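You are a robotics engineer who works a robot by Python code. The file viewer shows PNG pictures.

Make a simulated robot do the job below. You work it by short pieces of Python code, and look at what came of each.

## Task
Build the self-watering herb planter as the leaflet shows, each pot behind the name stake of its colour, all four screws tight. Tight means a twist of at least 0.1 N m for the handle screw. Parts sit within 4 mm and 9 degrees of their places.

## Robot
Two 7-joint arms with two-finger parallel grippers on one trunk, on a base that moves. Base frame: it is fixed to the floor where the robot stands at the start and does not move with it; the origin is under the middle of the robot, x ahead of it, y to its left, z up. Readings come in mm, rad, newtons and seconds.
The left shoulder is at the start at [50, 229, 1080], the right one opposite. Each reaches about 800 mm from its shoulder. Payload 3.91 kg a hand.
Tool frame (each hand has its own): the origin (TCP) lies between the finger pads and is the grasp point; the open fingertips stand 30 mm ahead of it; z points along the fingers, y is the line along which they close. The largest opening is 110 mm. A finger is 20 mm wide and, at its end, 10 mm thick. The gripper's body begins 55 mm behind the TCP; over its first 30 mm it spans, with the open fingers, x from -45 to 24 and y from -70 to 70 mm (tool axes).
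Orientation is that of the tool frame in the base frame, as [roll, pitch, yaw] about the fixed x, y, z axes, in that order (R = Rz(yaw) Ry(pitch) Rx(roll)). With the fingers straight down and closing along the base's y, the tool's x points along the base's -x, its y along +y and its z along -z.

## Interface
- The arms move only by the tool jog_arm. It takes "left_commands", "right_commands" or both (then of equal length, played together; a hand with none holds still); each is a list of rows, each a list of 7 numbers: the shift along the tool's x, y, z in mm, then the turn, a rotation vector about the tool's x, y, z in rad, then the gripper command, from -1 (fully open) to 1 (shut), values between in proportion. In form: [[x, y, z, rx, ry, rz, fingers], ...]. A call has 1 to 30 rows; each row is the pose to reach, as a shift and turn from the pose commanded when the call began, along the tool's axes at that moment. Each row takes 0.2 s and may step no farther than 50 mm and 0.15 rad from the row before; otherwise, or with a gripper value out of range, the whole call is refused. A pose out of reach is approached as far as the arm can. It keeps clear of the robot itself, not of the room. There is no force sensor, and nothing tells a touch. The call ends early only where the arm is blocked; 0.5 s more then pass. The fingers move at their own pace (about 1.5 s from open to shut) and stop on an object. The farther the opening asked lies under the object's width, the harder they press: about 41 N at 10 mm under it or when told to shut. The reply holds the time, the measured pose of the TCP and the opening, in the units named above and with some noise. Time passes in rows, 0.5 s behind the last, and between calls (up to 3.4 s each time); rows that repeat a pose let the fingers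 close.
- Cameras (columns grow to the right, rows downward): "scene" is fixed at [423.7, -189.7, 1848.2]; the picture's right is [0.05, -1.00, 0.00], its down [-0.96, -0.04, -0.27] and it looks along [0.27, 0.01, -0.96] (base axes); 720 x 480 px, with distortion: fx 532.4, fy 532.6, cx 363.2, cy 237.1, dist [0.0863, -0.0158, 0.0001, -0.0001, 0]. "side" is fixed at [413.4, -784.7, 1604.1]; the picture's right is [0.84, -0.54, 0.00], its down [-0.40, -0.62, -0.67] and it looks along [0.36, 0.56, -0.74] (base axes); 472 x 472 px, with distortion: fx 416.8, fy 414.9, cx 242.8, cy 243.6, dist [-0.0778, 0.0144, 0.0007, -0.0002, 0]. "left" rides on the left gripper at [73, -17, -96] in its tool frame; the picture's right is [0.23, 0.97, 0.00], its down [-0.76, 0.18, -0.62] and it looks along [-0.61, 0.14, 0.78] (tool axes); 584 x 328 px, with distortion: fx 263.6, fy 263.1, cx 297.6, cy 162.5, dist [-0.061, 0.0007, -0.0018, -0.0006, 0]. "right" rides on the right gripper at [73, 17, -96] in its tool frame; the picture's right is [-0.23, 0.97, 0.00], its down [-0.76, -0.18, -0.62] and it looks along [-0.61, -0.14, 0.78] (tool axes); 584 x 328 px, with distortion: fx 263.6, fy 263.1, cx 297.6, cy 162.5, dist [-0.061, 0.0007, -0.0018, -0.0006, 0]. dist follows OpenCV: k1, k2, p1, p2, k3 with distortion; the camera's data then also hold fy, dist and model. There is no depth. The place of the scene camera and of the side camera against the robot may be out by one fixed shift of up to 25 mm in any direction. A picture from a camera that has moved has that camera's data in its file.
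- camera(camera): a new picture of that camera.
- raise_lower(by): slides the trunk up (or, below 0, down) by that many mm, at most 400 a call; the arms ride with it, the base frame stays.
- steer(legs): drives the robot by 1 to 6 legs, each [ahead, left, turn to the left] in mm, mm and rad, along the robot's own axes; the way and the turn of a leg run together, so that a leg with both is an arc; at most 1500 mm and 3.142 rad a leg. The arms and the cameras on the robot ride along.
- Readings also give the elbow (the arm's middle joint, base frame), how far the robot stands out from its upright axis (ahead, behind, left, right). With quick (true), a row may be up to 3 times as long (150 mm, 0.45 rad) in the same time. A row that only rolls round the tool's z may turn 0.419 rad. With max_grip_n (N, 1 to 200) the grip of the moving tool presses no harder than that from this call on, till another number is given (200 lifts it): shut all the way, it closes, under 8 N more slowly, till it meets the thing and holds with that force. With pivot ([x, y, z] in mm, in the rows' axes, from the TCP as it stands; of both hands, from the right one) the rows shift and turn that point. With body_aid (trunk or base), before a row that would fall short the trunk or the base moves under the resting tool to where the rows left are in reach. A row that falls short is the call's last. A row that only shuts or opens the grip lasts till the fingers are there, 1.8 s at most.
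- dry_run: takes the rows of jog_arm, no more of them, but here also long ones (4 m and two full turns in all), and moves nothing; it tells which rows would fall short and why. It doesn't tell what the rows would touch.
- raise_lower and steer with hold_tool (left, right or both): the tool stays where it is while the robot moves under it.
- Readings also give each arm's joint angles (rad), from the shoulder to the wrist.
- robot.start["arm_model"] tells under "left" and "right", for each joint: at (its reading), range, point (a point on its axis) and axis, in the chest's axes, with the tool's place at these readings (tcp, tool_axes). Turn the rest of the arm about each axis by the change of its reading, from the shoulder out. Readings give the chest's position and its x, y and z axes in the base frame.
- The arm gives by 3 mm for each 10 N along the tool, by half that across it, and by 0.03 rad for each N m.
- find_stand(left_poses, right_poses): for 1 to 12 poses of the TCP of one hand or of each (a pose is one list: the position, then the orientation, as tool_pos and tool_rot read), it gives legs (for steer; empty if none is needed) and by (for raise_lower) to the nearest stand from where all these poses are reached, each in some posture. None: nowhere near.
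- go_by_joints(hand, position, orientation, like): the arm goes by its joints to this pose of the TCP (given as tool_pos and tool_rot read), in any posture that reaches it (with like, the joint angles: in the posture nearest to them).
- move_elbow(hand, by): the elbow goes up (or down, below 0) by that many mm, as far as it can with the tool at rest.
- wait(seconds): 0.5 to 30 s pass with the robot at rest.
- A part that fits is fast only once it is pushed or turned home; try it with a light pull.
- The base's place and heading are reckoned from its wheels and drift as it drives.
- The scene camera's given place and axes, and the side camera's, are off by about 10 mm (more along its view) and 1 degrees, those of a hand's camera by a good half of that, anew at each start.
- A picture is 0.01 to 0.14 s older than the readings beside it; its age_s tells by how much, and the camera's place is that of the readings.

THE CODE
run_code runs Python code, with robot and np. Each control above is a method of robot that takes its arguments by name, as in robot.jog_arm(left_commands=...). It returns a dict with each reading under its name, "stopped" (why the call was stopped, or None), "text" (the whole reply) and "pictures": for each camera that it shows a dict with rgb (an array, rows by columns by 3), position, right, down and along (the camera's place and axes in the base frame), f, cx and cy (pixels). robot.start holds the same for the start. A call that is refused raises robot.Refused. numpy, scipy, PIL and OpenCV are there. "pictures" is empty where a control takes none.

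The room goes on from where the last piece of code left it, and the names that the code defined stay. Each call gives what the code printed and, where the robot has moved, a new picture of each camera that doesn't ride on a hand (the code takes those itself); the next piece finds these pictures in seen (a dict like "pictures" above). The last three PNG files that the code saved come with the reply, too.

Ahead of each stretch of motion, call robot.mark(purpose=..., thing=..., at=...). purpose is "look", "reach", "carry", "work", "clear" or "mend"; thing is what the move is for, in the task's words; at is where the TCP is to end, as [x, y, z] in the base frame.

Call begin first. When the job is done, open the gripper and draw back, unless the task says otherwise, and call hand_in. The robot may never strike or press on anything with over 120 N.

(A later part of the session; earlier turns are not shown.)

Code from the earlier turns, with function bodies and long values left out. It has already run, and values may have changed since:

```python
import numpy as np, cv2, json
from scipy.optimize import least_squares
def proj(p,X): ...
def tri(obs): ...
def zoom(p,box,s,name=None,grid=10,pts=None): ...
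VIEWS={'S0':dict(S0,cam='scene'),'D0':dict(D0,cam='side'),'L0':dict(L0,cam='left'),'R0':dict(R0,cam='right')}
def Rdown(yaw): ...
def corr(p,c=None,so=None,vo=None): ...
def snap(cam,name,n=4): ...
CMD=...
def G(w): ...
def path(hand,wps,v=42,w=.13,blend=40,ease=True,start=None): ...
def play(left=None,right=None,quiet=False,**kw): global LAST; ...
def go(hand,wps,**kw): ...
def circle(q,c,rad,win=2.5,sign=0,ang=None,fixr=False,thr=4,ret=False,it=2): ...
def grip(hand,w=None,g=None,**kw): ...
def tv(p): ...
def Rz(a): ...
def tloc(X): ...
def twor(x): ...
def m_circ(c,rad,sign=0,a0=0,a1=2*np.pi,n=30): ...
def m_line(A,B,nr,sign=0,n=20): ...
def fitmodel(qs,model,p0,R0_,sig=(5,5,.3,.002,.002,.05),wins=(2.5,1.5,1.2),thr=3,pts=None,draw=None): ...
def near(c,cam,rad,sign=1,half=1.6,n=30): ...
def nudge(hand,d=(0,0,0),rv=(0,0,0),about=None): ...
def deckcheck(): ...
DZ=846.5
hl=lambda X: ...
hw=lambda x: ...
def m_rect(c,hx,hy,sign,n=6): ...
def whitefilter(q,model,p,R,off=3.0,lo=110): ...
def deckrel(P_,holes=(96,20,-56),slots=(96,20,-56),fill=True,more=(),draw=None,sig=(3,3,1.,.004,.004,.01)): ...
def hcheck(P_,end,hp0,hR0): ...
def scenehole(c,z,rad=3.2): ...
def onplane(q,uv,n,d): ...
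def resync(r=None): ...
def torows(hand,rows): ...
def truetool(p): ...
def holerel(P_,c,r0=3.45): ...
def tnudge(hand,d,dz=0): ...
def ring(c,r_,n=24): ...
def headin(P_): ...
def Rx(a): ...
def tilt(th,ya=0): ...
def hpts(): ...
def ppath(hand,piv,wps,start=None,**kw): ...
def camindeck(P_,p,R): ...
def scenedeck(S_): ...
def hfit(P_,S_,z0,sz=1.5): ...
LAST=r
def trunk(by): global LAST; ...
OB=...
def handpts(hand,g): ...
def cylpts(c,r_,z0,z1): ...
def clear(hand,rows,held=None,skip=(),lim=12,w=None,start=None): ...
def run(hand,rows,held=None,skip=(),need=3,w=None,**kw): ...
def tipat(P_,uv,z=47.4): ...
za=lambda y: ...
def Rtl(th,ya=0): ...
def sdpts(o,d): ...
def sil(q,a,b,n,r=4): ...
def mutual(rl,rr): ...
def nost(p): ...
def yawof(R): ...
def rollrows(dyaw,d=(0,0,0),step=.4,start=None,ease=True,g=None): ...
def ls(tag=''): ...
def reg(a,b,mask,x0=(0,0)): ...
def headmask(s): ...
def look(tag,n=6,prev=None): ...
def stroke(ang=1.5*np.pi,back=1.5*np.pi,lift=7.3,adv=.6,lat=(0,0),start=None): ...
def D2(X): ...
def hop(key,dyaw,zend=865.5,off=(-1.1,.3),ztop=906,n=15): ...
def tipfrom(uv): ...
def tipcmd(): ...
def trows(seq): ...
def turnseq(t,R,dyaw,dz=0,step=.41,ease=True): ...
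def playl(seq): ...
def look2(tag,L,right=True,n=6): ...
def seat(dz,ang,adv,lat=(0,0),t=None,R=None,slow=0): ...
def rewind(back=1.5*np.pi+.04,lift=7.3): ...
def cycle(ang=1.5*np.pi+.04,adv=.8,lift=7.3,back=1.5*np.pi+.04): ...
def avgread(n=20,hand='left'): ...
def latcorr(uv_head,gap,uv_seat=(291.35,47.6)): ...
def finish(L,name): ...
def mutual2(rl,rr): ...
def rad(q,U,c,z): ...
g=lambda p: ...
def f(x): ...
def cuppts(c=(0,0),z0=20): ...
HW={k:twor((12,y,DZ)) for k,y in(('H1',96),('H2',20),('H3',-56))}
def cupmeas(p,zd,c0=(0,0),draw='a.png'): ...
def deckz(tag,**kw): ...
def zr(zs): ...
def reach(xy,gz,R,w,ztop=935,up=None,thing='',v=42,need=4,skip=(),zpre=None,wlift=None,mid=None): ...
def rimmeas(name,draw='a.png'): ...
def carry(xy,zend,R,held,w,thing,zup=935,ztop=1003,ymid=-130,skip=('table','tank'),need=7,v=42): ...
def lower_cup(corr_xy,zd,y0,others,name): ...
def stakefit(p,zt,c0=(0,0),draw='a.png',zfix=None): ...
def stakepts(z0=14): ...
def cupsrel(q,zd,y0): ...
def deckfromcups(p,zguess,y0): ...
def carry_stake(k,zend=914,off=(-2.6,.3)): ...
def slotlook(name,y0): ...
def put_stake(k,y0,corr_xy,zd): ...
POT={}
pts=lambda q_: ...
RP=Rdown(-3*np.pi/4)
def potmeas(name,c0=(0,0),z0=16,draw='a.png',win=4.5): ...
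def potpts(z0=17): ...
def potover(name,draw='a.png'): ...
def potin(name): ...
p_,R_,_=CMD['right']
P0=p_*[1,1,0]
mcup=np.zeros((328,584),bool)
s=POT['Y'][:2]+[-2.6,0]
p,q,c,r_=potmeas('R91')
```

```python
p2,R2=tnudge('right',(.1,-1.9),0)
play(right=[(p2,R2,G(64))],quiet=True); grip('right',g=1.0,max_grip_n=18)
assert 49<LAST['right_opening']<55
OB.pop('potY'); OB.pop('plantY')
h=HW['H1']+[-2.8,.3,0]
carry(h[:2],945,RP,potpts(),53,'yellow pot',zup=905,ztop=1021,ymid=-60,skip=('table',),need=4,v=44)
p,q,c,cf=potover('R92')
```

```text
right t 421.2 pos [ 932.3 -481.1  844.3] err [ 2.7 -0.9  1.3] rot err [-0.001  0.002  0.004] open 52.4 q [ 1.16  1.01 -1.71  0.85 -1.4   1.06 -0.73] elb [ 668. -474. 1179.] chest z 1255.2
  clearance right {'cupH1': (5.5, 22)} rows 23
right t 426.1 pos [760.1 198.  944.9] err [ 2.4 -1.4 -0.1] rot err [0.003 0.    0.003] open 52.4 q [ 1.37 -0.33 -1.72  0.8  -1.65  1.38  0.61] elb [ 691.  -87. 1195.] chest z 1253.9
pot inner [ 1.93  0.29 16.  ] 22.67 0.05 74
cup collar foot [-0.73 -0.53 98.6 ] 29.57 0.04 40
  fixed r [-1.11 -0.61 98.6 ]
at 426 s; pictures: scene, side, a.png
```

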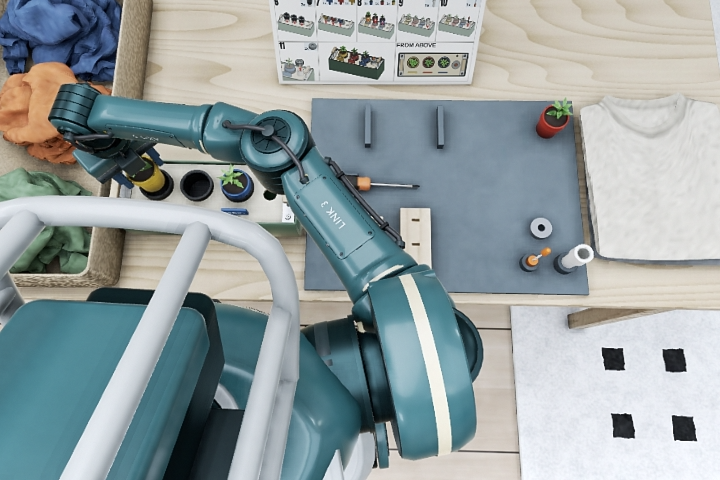

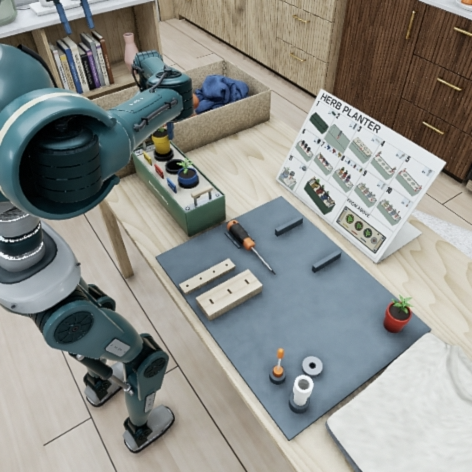

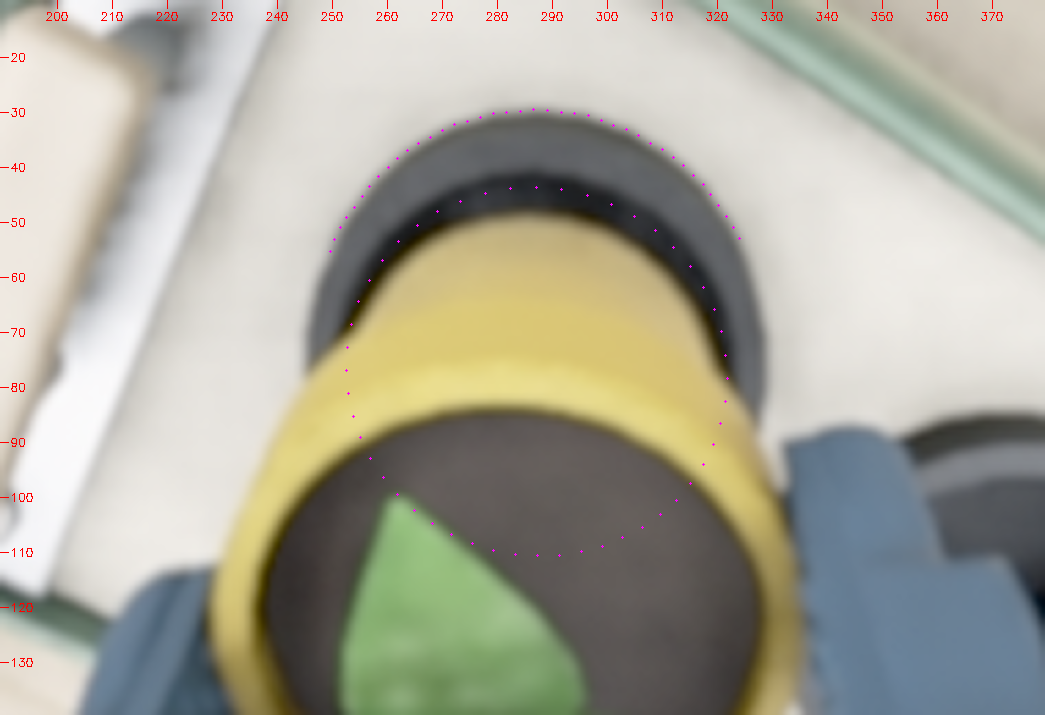

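```python
def put_pot(k,hk,cxy,zc):
    nm={'Y':'yellow','R':'red','B':'blue'}[k]+' pot'
    p2,R2=tnudge('right',cxy,-5)
    robot.mark(purpose='carry',thing=nm,at=[float(p2[0]),float(p2[1]),zc])
    go('right',[(p2,R2),([p2[0],p2[1],zc],R2)],v=[6,10],blend=2)
    potin('pot'+k+'in'); z=LAST['right_tool_pos'][2]
    if not(z-zc>2.2 and z<zc+6.5): print('check'); return False
    robot.mark(purpose='clear',thing=nm,at=[float(p2[0]),float(p2[1]),z-1])
    P_=np.array([p2[0],p2[1],z-1.2]); play(right=[(P_,R2,1.),(P_,R2,G(70))])
    p=snap('right','pot'+k,6); c,r_,m,n=circle(tv(p),(0.5,0,16),22.9,win=2.5,ang=np.linspace(0,2*np.pi,80)); print('released',np.round(c,2),round(r_,2))
    OB['pot'+k]=('c',HW[hk][:2],26.5,879); OB['plant'+k]=('c',HW[hk][:2],28,925); return True
ok=put_pot('Y','H1',(-1.7,-.7),892.)
```

```text
right t 427.8 pos [757.3 197.2 897.5] err [ 1.3 -1.5  5.5] rot err [ 0.001 -0.     0.004] open 52.4 q [ 1.28 -0.37 -1.77  0.68 -1.68  1.3   0.56] elb [ 675.  -80. 1166.] chest z 1253.0
pot inner [ 1.94  0.29 16.  ] 22.66 0.05 73
cup collar foot [ 0.43 -0.24 51.2 ] 29.8 0.03 40
right t 428.5 pos [757.1 197.3 898. ] err [ 1.1 -1.4  1.7] rot err [ 0.001 -0.     0.004] open 70.5 q [ 1.28 -0.37 -1.77  0.69 -1.68  1.31  0.56] elb [ 676.  -78. 1169.] chest z 1253.0
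released [ 2.47  0.61 16.  ] 22.58
at 429 s; pictures: scene, side, a.png
```

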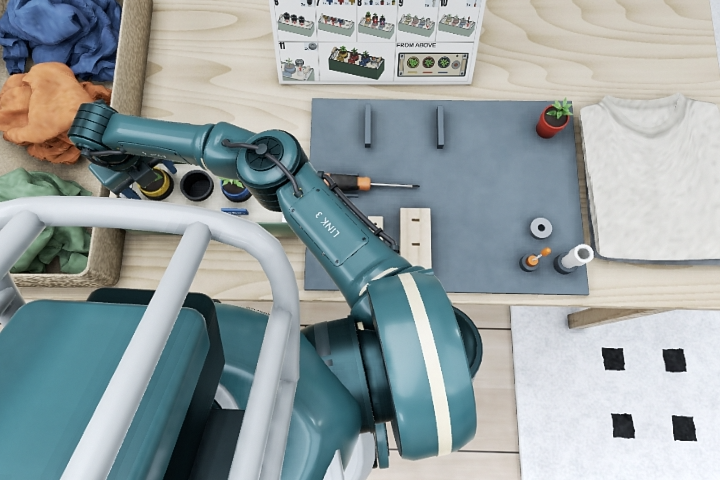

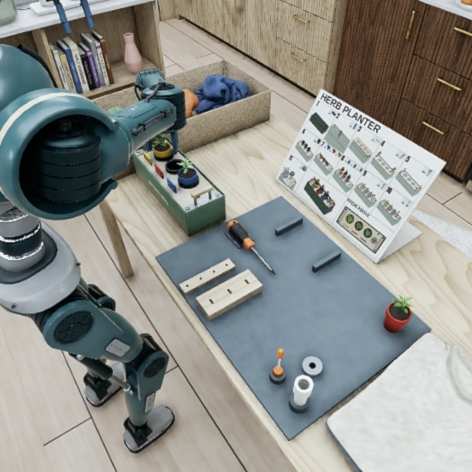

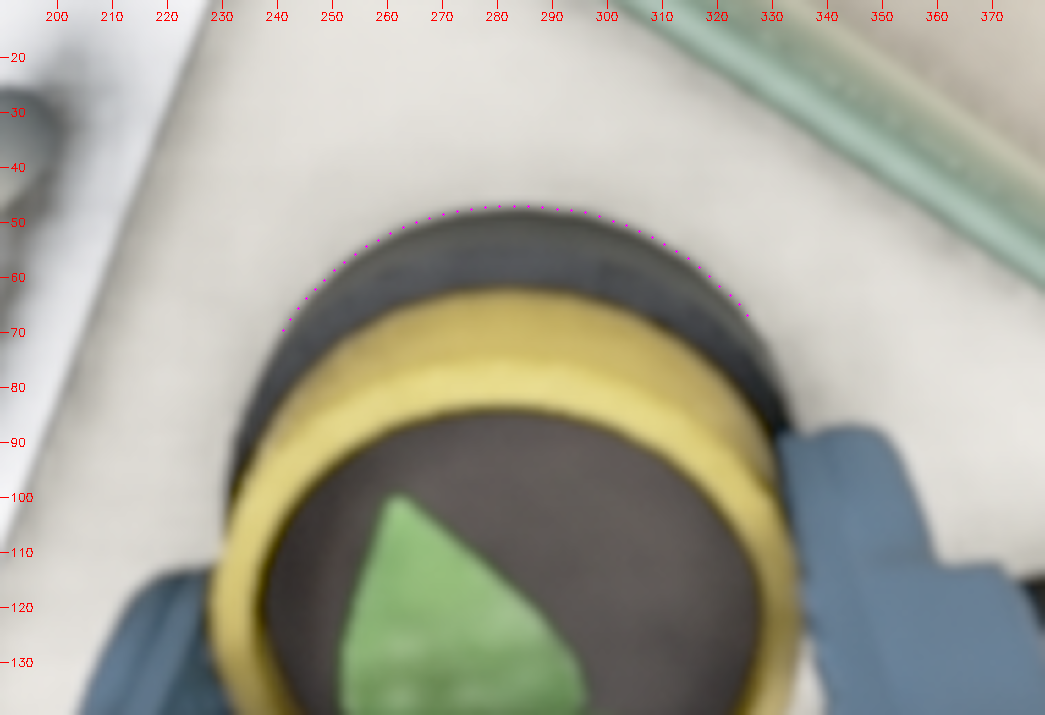

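```python
s=POT['R'][:2]+[-3.3,1.0]; p_,R_,g_=CMD['right']
rows=path('right',[([p_[0],p_[1],990],R_,g_),([s[0],s[1],1030],RP,G(76))],v=[28,46],blend=30)
robot.mark(purpose='reach',thing='red pot',at=[float(s[0]),float(s[1]),843.])
run('right',rows,need=2)
trunk(-120)
rows=path('right',[([s[0],s[1],843],RP,G(76))],v=18)
run('right',rows,need=2)
p,q,c,r_=potmeas('R93')
```

```text
clearance right {'barL': (10.2, 1), 'cupH1': (10.2, 0), 'stY': (7.3, 0), 'potY': (5.8, 0), 'plantY': (4.3, 1)} rows 22
right t 433.4 pos [ 948.7 -571.1 1032. ] err [ 0.8 -0.4  2. ] rot err [ 0.007 -0.002  0.006] open 76.7 q [ 1.52  1.14 -1.65  0.72 -1.49  1.48 -0.96] elb [ 659. -501. 1247.] chest z 1256.4
trunk moved -124.40000000000009
left t 435.4 pos [ 654.4  389.8 1097.3] err [-0.6 -0.2  2.3] rot err [-0.002 -0.001  0.   ] open 49.8 q [ 2.02  1.24 -1.68  1.62  2.09 -1.8  -1.33] elb [ 368.  478. 1181.] chest z 1132.0
right t 435.4 pos [ 949.1 -571.   912.1] err [ 1.2 -0.3  2.1] rot err [ 0.002 -0.003  0.004] open 76.7 q [ 1.57  1.14 -1.72  0.73 -1.46  1.47 -0.96] elb [ 657. -500. 1127.] chest z 1132.0
  clearance right {'potR': (8.0, 4), 'plantR': (6.0, 4)} rows 5
right t 436.8 pos [ 949.2 -570.2  846.1] err [1.3 0.5 3.1] rot err [ 0.004 -0.002  0.006] open 76.7 q [ 1.4   1.08 -1.7   0.63 -1.38  1.34 -1.01] elb [ 666. -489. 1102.] chest z 1132.0
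inner [ 2.4   0.75 16.  ] 22.72 0.03 75
at 437 s; pictures: scene, side, a.png
```

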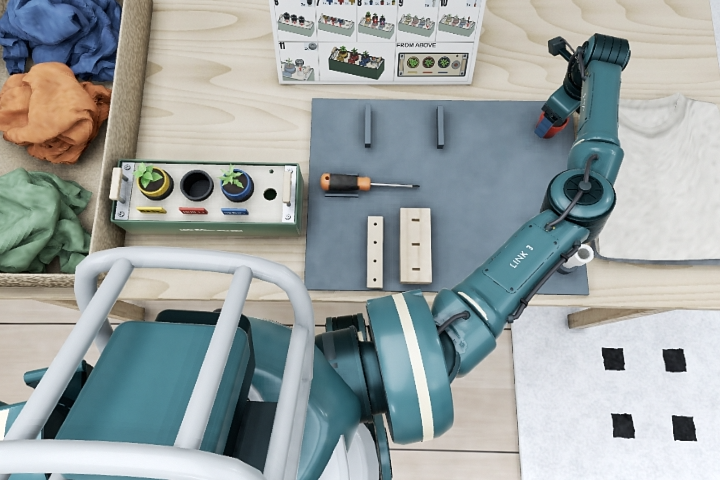

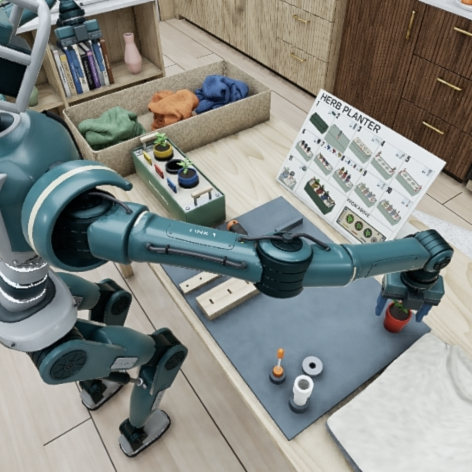

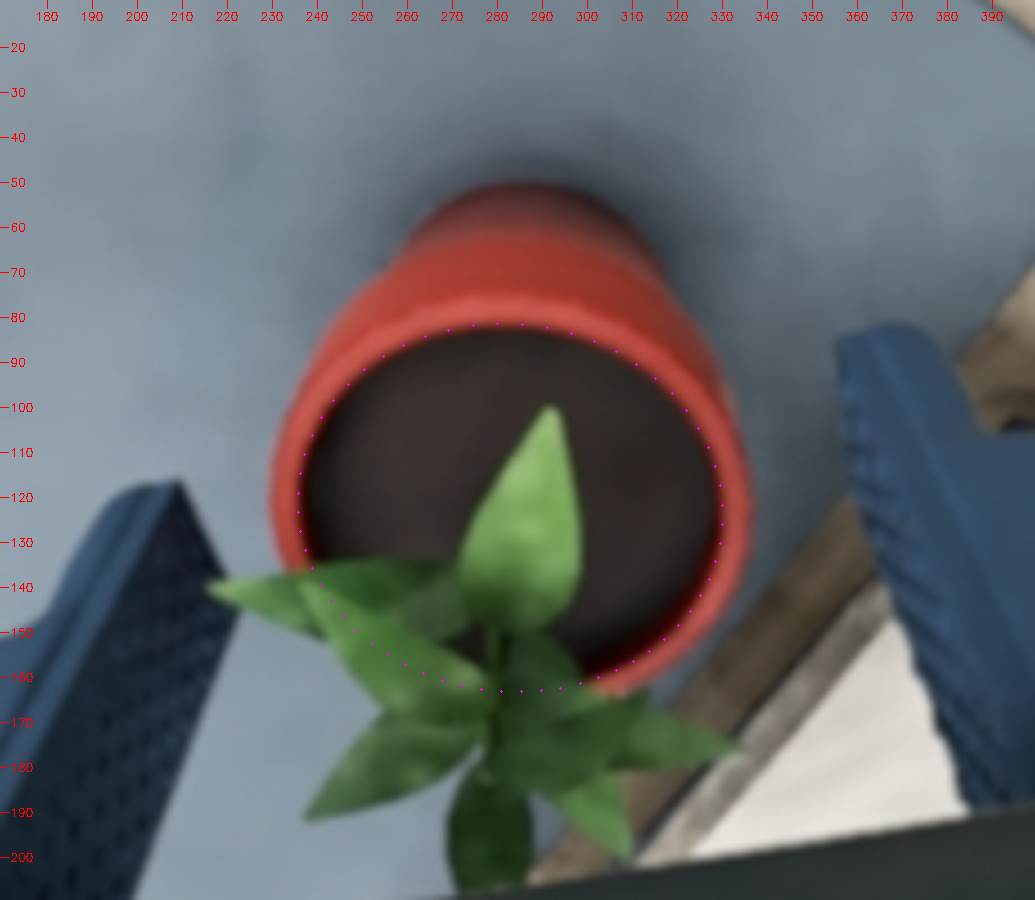

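```python
p2,R2=tnudge('right',(.9,.3),-1.1)
play(right=[(p2,R2,G(64))],quiet=True); grip('right',g=1.0,max_grip_n=18)
assert 49<LAST['right_opening']<55
OB.pop('potR'); OB.pop('plantR')
h=HW['H2']+[-3.2,.8,0]
carry(h[:2],945,RP,potpts(),53,'red pot',zup=900,ztop=1023,ymid=-60,skip=('table',),need=4,v=44)
p,q,c,cf=potover('R94'); zoom(p,(130,0,440,210),3,'b.png')
```

```text
right t 438.7 pos [ 948.7 -570.6  845.5] err [-0.1 -0.4  3.6] rot err [ 0.003 -0.003  0.002] open 51.1 q [ 1.4   1.08 -1.7   0.63 -1.38  1.34 -1.01] elb [ 668. -487. 1103.] chest z 1132.0
  clearance right {'cupH2': (5.5, 22)} rows 23
right t 443.6 pos [761.4 123.4 946.6] err [ 1.9 -0.5  1.6] rot err [-0.001 -0.001 -0.   ] open 51.1 q [ 1.63 -0.   -1.66  1.33 -1.49  1.51  0.79] elb [ 742. -175. 1156.] chest z 1136.8
pot inner [ 1.65  0.25 16.  ] 22.89 0.07 72
cup collar foot [  0.81  -0.94 100.3 ] 29.63 0.04 40
  fixed r [  0.5   -1.01 100.3 ]
at 444 s; pictures: scene, side, a.png, b.png
```

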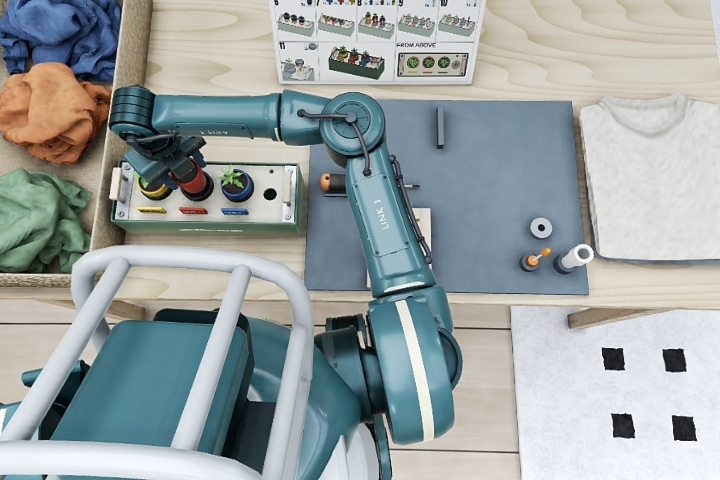

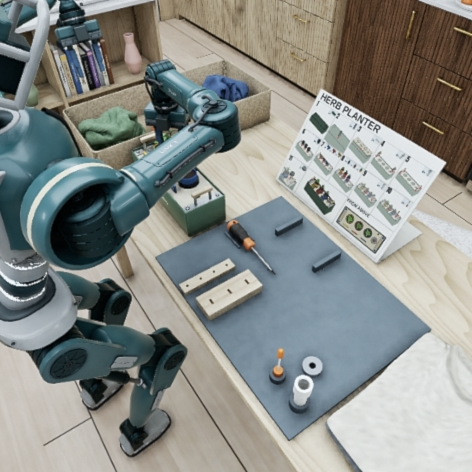

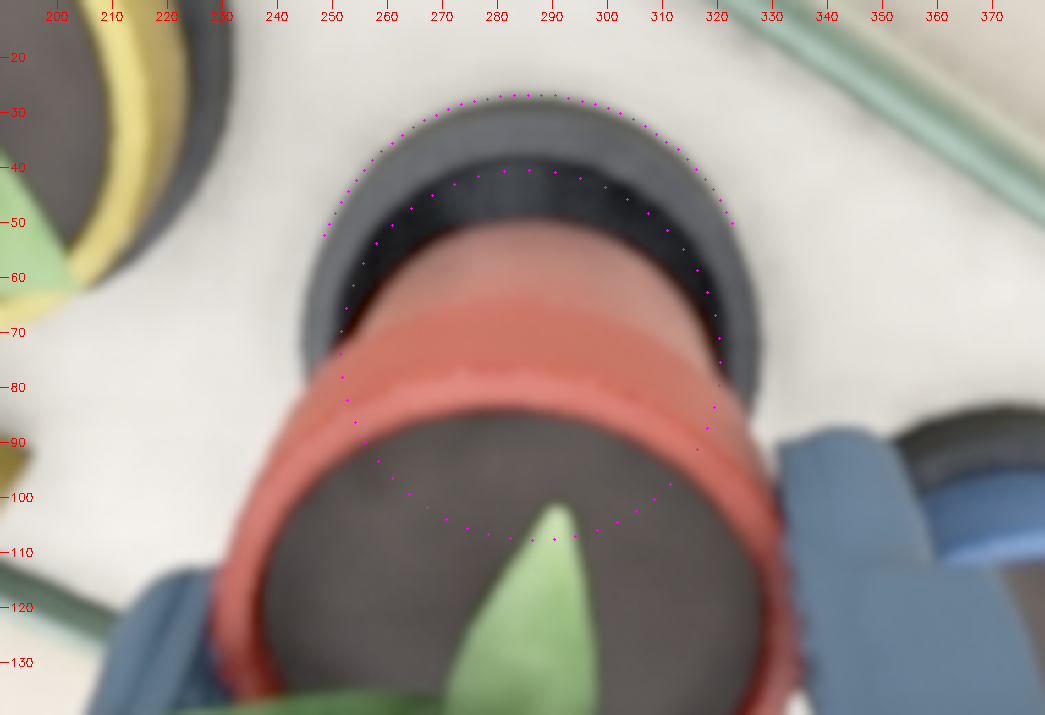

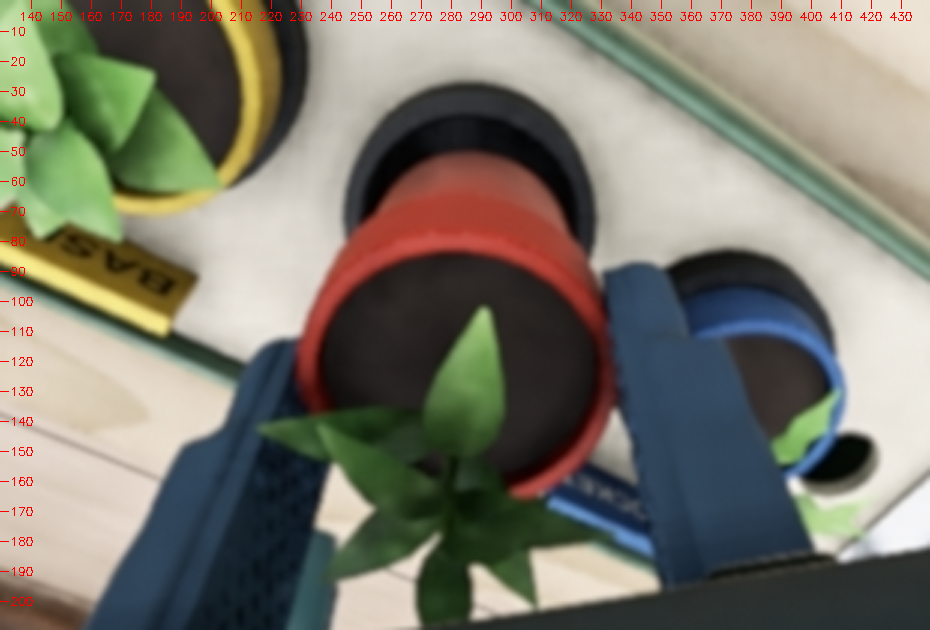

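```python
ok=put_pot('R','H2',(-.4,-1.2),890.5)
sd_=snap('side','D17',12); sc=snap('scene','S17',12)
zoom(sd_,(260,340,335,420),12,'b.png'); zoom(sc,(512,208,602,285),12,'c.png')
```

```text
right t 445.2 pos [758.6 124.4 896.5] err [ 0.3 -0.1  6. ] rot err [ 0.    -0.003 -0.   ] open 51.1 q [ 1.55 -0.01 -1.71  1.32 -1.56  1.43  0.79] elb [ 740. -175. 1126.] chest z 1137.0
pot inner [ 1.67  0.27 16.  ] 22.87 0.06 72
cup collar foot [ 0.7   0.31 50.2 ] 29.73 0.03 40
right t 445.9 pos [758.5 124.6 896.3] err [0.2 0.1 1. ] rot err [ 0.    -0.003 -0.   ] open 70.0 q [ 1.55 -0.01 -1.71  1.32 -1.56  1.43  0.79] elb [ 742. -172. 1130.] chest z 1136.7
released [ 1.47  0.49 16.  ] 22.89
at 446 s; pictures: scene, side, a.png, b.png, c.png
```

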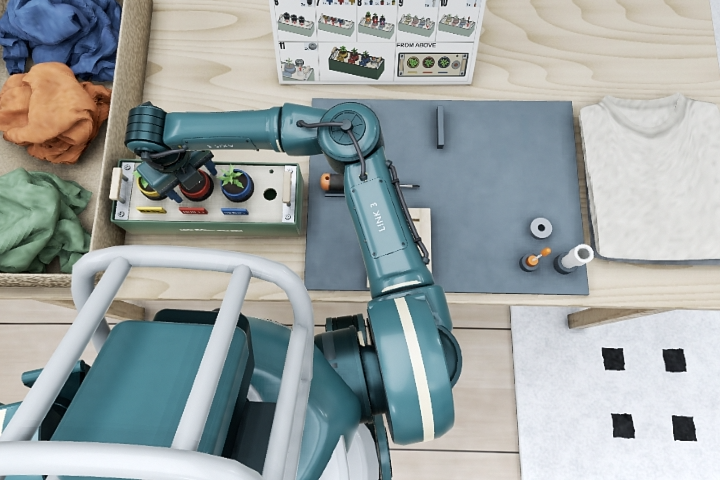

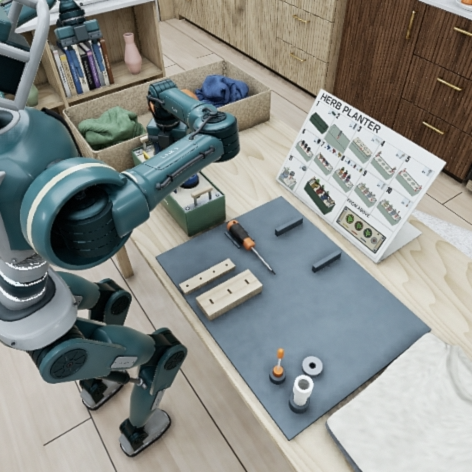

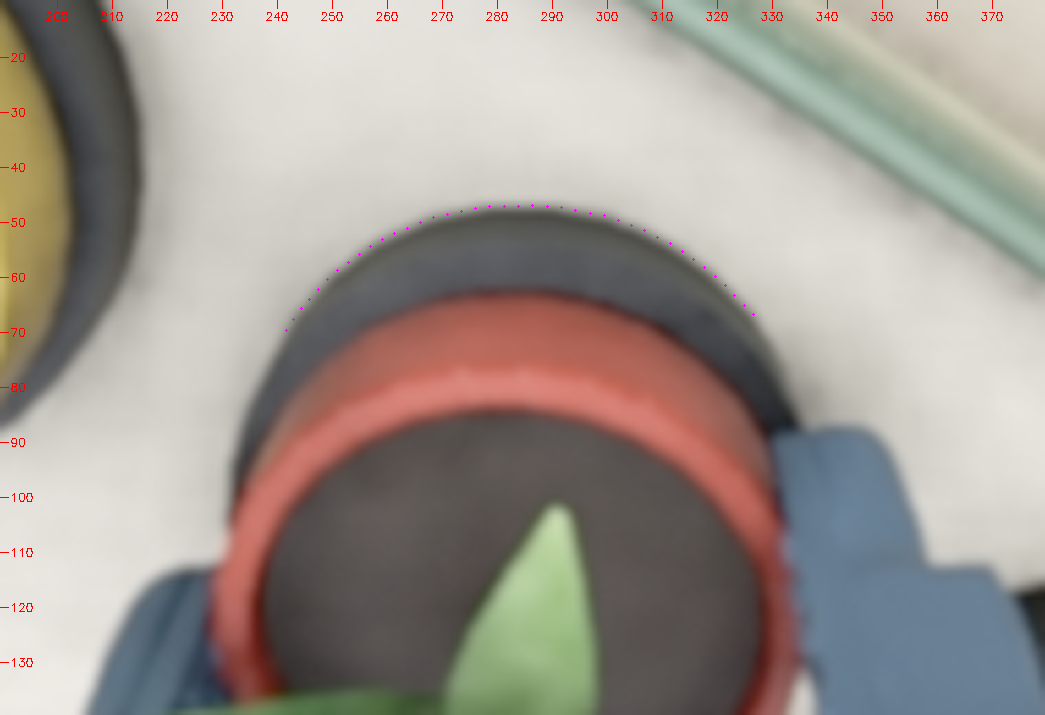

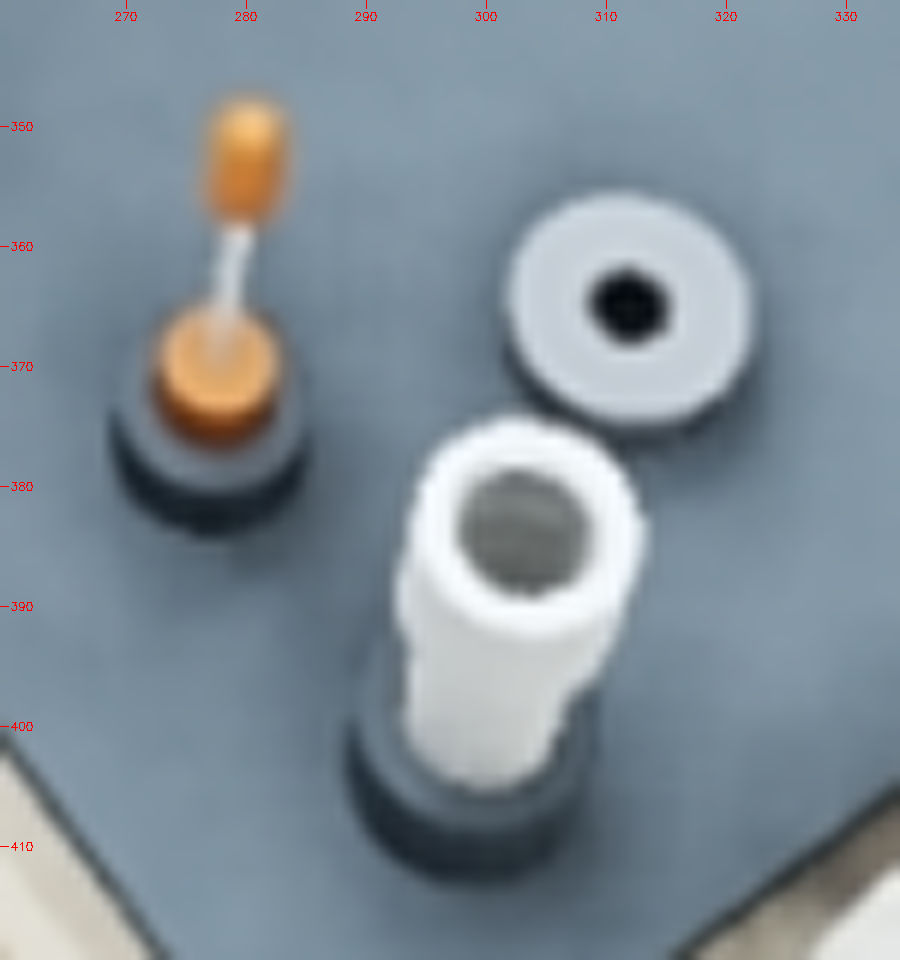

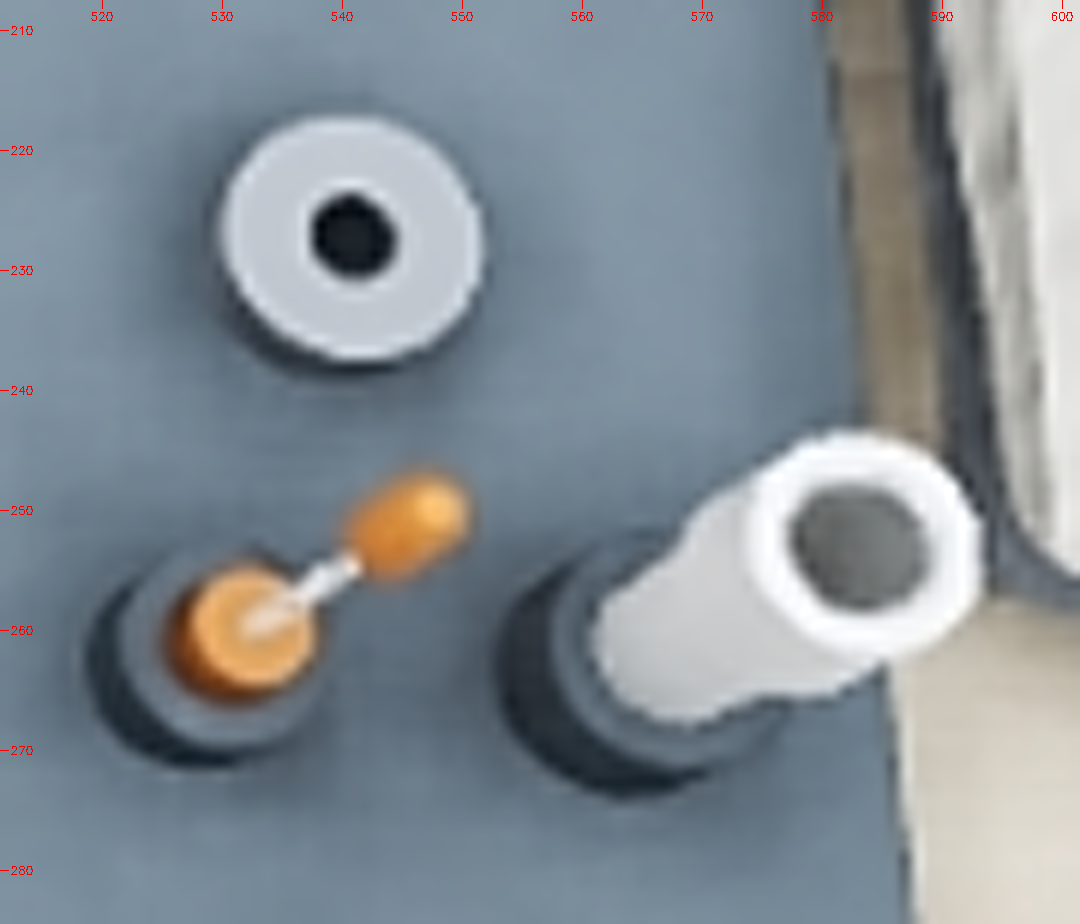

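```python
qs,qd=corr(sc),corr(sd_)
def cfit(c0,r0,win=3,sign=0,angs=(None,None)):
    out=[]
    for q_,ang in zip((qs,qd),angs):
        c_,r_,m,n,U=circle(q_,c0,r0,win=win,sign=sign,ang=ang,ret=True,it=3); out.append((q_,U))
    s=least_squares(lambda x:np.concatenate([rad(q_,U,x[:2],x[2])-x[3] for q_,U in out]),[c0[0],c0[1],c0[2],r0],loss='cauchy',f_scale=.4); return np.round(s.x,1),np.median(np.abs(s.fun)).round(2)
for nm,a,b in(('fill',(583.1,252.9),(303.2,383.8)),('cap',(540.9,227.2),(311.9,365.1)),('floattip',(547.9,249.9),(280.3,350.2)),('floatbody',(532.6,259.7),(278,369.3)),('tipbottom',(543.2,252.6),(279.6,355.7))):
    print(nm,*tri([(qs,np.array(a,float)),(qd,np.array(b,float))]))
FT=cfit((660,-596,863.5),10,sign=1); print('fill bore',FT)
print('fill outer',cfit((FT[0][0],FT[0][1],FT[0][2]),17,sign=-1,win=2))
print('cap hole',cfit((730,-551,780),6.5,sign=1)); print('cap outer',cfit((730,-551,780),20.5,sign=-1))
print('float body',cfit((660,-526,800),10,sign=0,win=2))
f=FT[0]
P_=np.vstack([ring((f[0],f[1],z),r_,24) for z,r_ in((f[2],17),(f[2]-28,17),(785,12),(785,20),(764.5,20))])
zoom(sd_,(260,340,335,420),12,'b.png',pts=proj(qd,P_)); zoom(sc,(512,208,602,285),12,'c.png',pts=proj(qs,P_))
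for n in('R2','R3','R4','R5'):
    u=proj(corr(VIEWS[n]),[(660,-596,820),(660,-526,830)]); print(n,np.round(VIEWS[n]['position']),np.round(u).tolist())
```

```text
fill [ 660.39582954 -595.49061878  863.58495177] [array([-0. ,  0.1]), array([ 0.1, -0. ])]
cap [ 730.06484115 -550.46580899  780.95057021] [array([-0. ,  0.1]), array([ 0.1, -0. ])]
floattip [ 657.95717881 -525.60466621  884.83023897] [array([-0.,  0.]), array([ 0., -0.])]
floatbody [ 658.5807168  -525.38893598  800.31104187] [array([ 0. , -0.2]), array([-0.1,  0.1])]
tipbottom [ 658.40379547 -525.2569537   861.19757803] [array([-0.,  0.]), array([ 0., -0.])]
fill bore (array([ 660.1, -595.5,  863.5,   10.2]), np.float64(0.09))
fill outer (array([ 660.4, -595.6,  865.4,   17.3]), np.float64(0.15))
cap hole (array([ 730. , -550.6,  780.8,    6.8]), np.float64(0.2))
cap outer (array([ 730.1, -550.5,  780.9,   21.2]), np.float64(0.13))
float body (array([ 658.3, -525.4,  800.4,    9.6]), np.float64(0.17))
R2 [ 745. -480. 1063.] [[125.0, 16.0], [147.0, -71.0]]
R3 [ 782. -555.  973.] [[15.0, -59.0], [61.0, -164.0]]
R4 [ 783. -556.  926.] [[-71.0, -47.0], [608.0, 489.0]]
R5 [ 664.   70. 1046.] [[-127.0, 158.0], [-123.0, 151.0]]
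at 446 s; pictures: b.png, c.png
```

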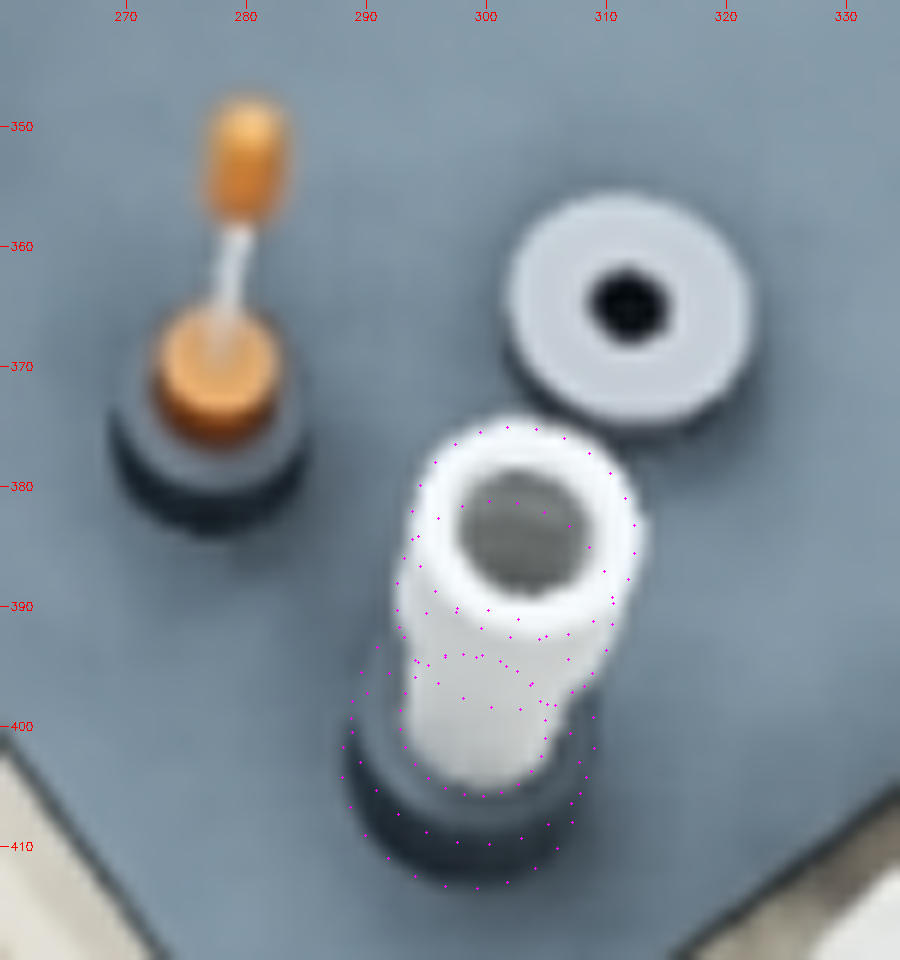

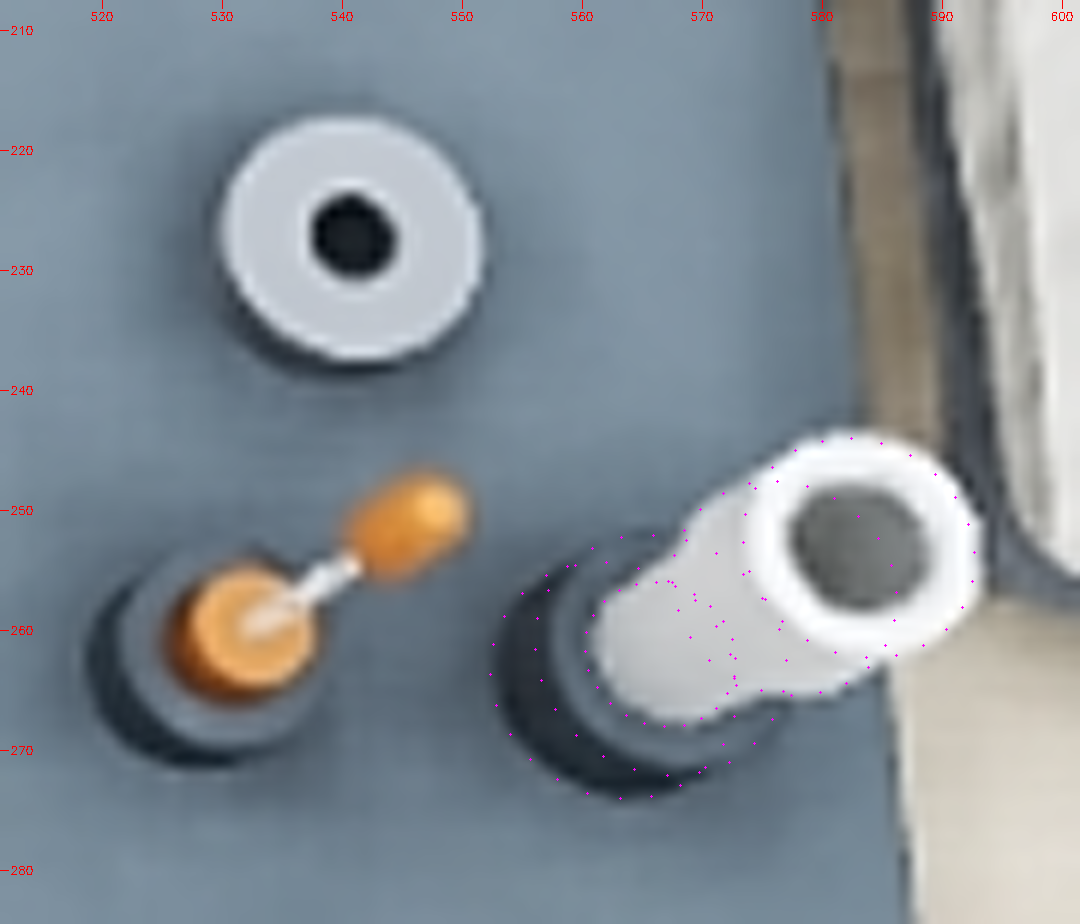

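```python
OB['fill']=('c',[660.3,-595.5],17,863.5); OB['float']=('c',[658.3,-525.4],6,886); OB['floatb']=('c',[658.3,-525.4],18,801); OB['cap']=('c',[730,-550.5],21.2,781)
RF=Rdown(-1.95); p_,R_,g_=CMD['right']; s=np.array([660.3-1.5,-595.5+.3])
rows=path('right',[([p_[0],p_[1],988],R_,g_),([775,-300,975],Rdown(-2.1),G(52)),([s[0],s[1],935],RF,G(52)),([s[0],s[1],872.5],RF,G(52))],v=[28,46,46,18],blend=30)
robot.mark(purpose='reach',thing='fill tube',at=list(map(float,rows[-1][0])))
run('right',rows,need=3)
p=snap('right','R95',8); q=tv(p); zt=LAST['right_tool_pos'][2]-863.5
c,r_,m,n,U=circle(q,(0,0,zt),10.2,win=4.5,sign=1,ret=True,it=3); print('bore',np.round(c,2),round(r_,2),round(m,2),n)
co,ro,m,n,Uo=circle(q,c,17,win=2,sign=-1,ret=True,ang=np.linspace(1.3,5.3,50)); print('outer',np.round(co,2),round(ro,2),round(m,2),n)
zoom(p,(190,0,380,210),4.5,'a.png',pts=np.vstack([U,Uo]))
```

```text
clearance right {'fill': (7.5, 23), 'cupH2': (9.0, 0), 'stR': (8.3, 0), 'potR': (4.5, 0), 'plantR': (3.0, 0)} rows 24
right t 451.1 pos [ 660.2 -595.3  871.8] err [ 1.4 -0.1 -0.7] rot err [ 0.005 -0.001 -0.001] open 51.4 q [ 1.72  2.16 -1.86  1.87 -1.7   1.44 -1.21] elb [ 364. -571. 1104.] chest z 1133.0
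bore [ 0.62 -0.67  8.3 ] 10.32 0.06 60
outer [-0.46 -1.31  8.3 ] 17.48 0.09 42
at 451 s; pictures: scene, side, a.png
```

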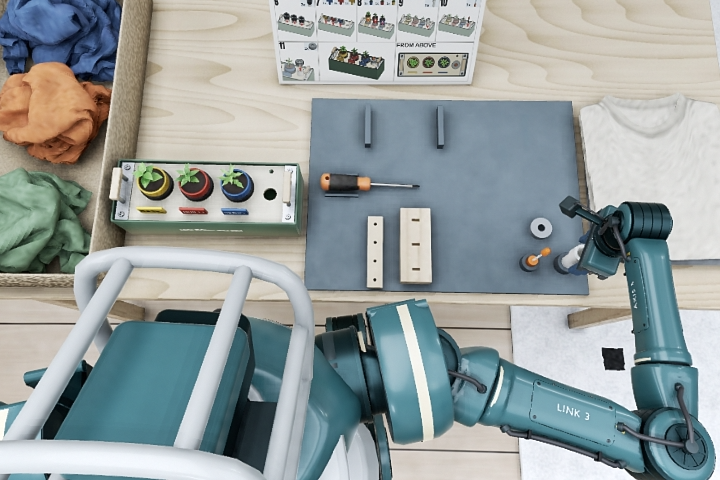

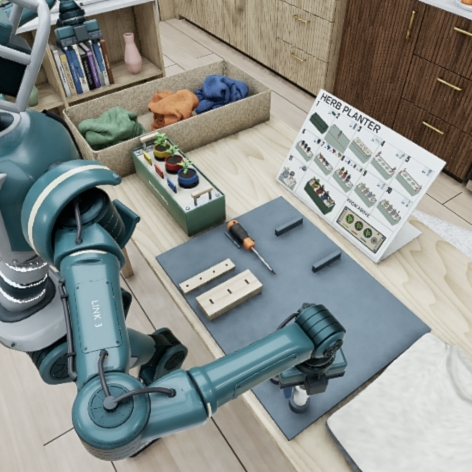

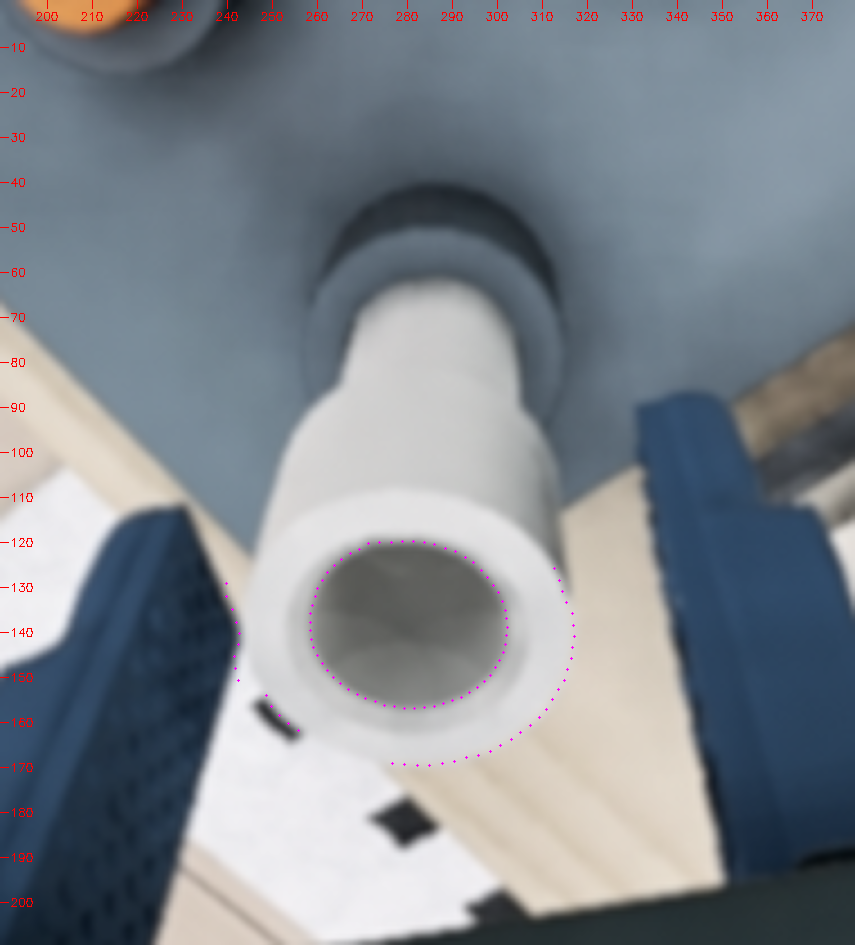

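```python
p2,R2=tnudge('right',(-.4,-1.0),0)
play(right=[(p2,R2,G(44))],quiet=True); grip('right',g=1.0,max_grip_n=200)
assert 30<LAST['right_opening']<36
pg=snap('right','R96',8); OB.pop('fill')
tubepts=np.vstack([cylpts((0,0),17,8,37),cylpts((0,0),12,37,108)])
FH=twor((0,-116,DZ)); h=FH+[-2,.8,0]; p_,R_,_=CMD['right']
rows=path('right',[([p_[0],p_[1],912],RF),([735,-545,950],RF),([785,-300,995],RF),([h[0],-110,1016],RF),([h[0],h[1],1016],RF),([h[0],h[1],963],RF)],v=[18,36,44,44,36,20],blend=24)
robot.mark(purpose='carry',thing='fill tube',at=list(map(float,rows[-1][0])))
run('right',rows,held=tubepts,w=33,skip=('table',),need=6)
p=snap('right','R97',10); q=tv(p); zd=LAST['right_tool_pos'][2]-DZ
zoom(p,(255,35,320,100),14,'a.png',grid=5,pts=proj(q,ring((0,0,zd),12.4,30))); zoom(p,(130,0,440,210),3,'b.png')
s=snap('side','D18',8); zoom(s,(170,145,225,205),14,'c.png')
```

```text
right t 452.6 pos [ 657.7 -594.9  872.9] err [-0.   0.3  0.4] rot err [ 0.003 -0.001 -0.003] open 32.6 q [ 1.72  2.17 -1.86  1.88 -1.7   1.44 -1.21] elb [ 359. -569. 1104.] chest z 1133.0
  clearance right {'tank': (8.5, 21)} rows 22
right t 457.3 pos [752.5 -12.1 965. ] err [-0.1  0.2  2. ] rot err [ 0.003 -0.001 -0.001] open 32.6 q [ 1.7   0.44 -1.66  1.84 -1.47  1.51  0.44] elb [ 754. -312. 1170.] chest z 1134.4
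at 457 s; pictures: scene, side, a.png, b.png, c.png
```

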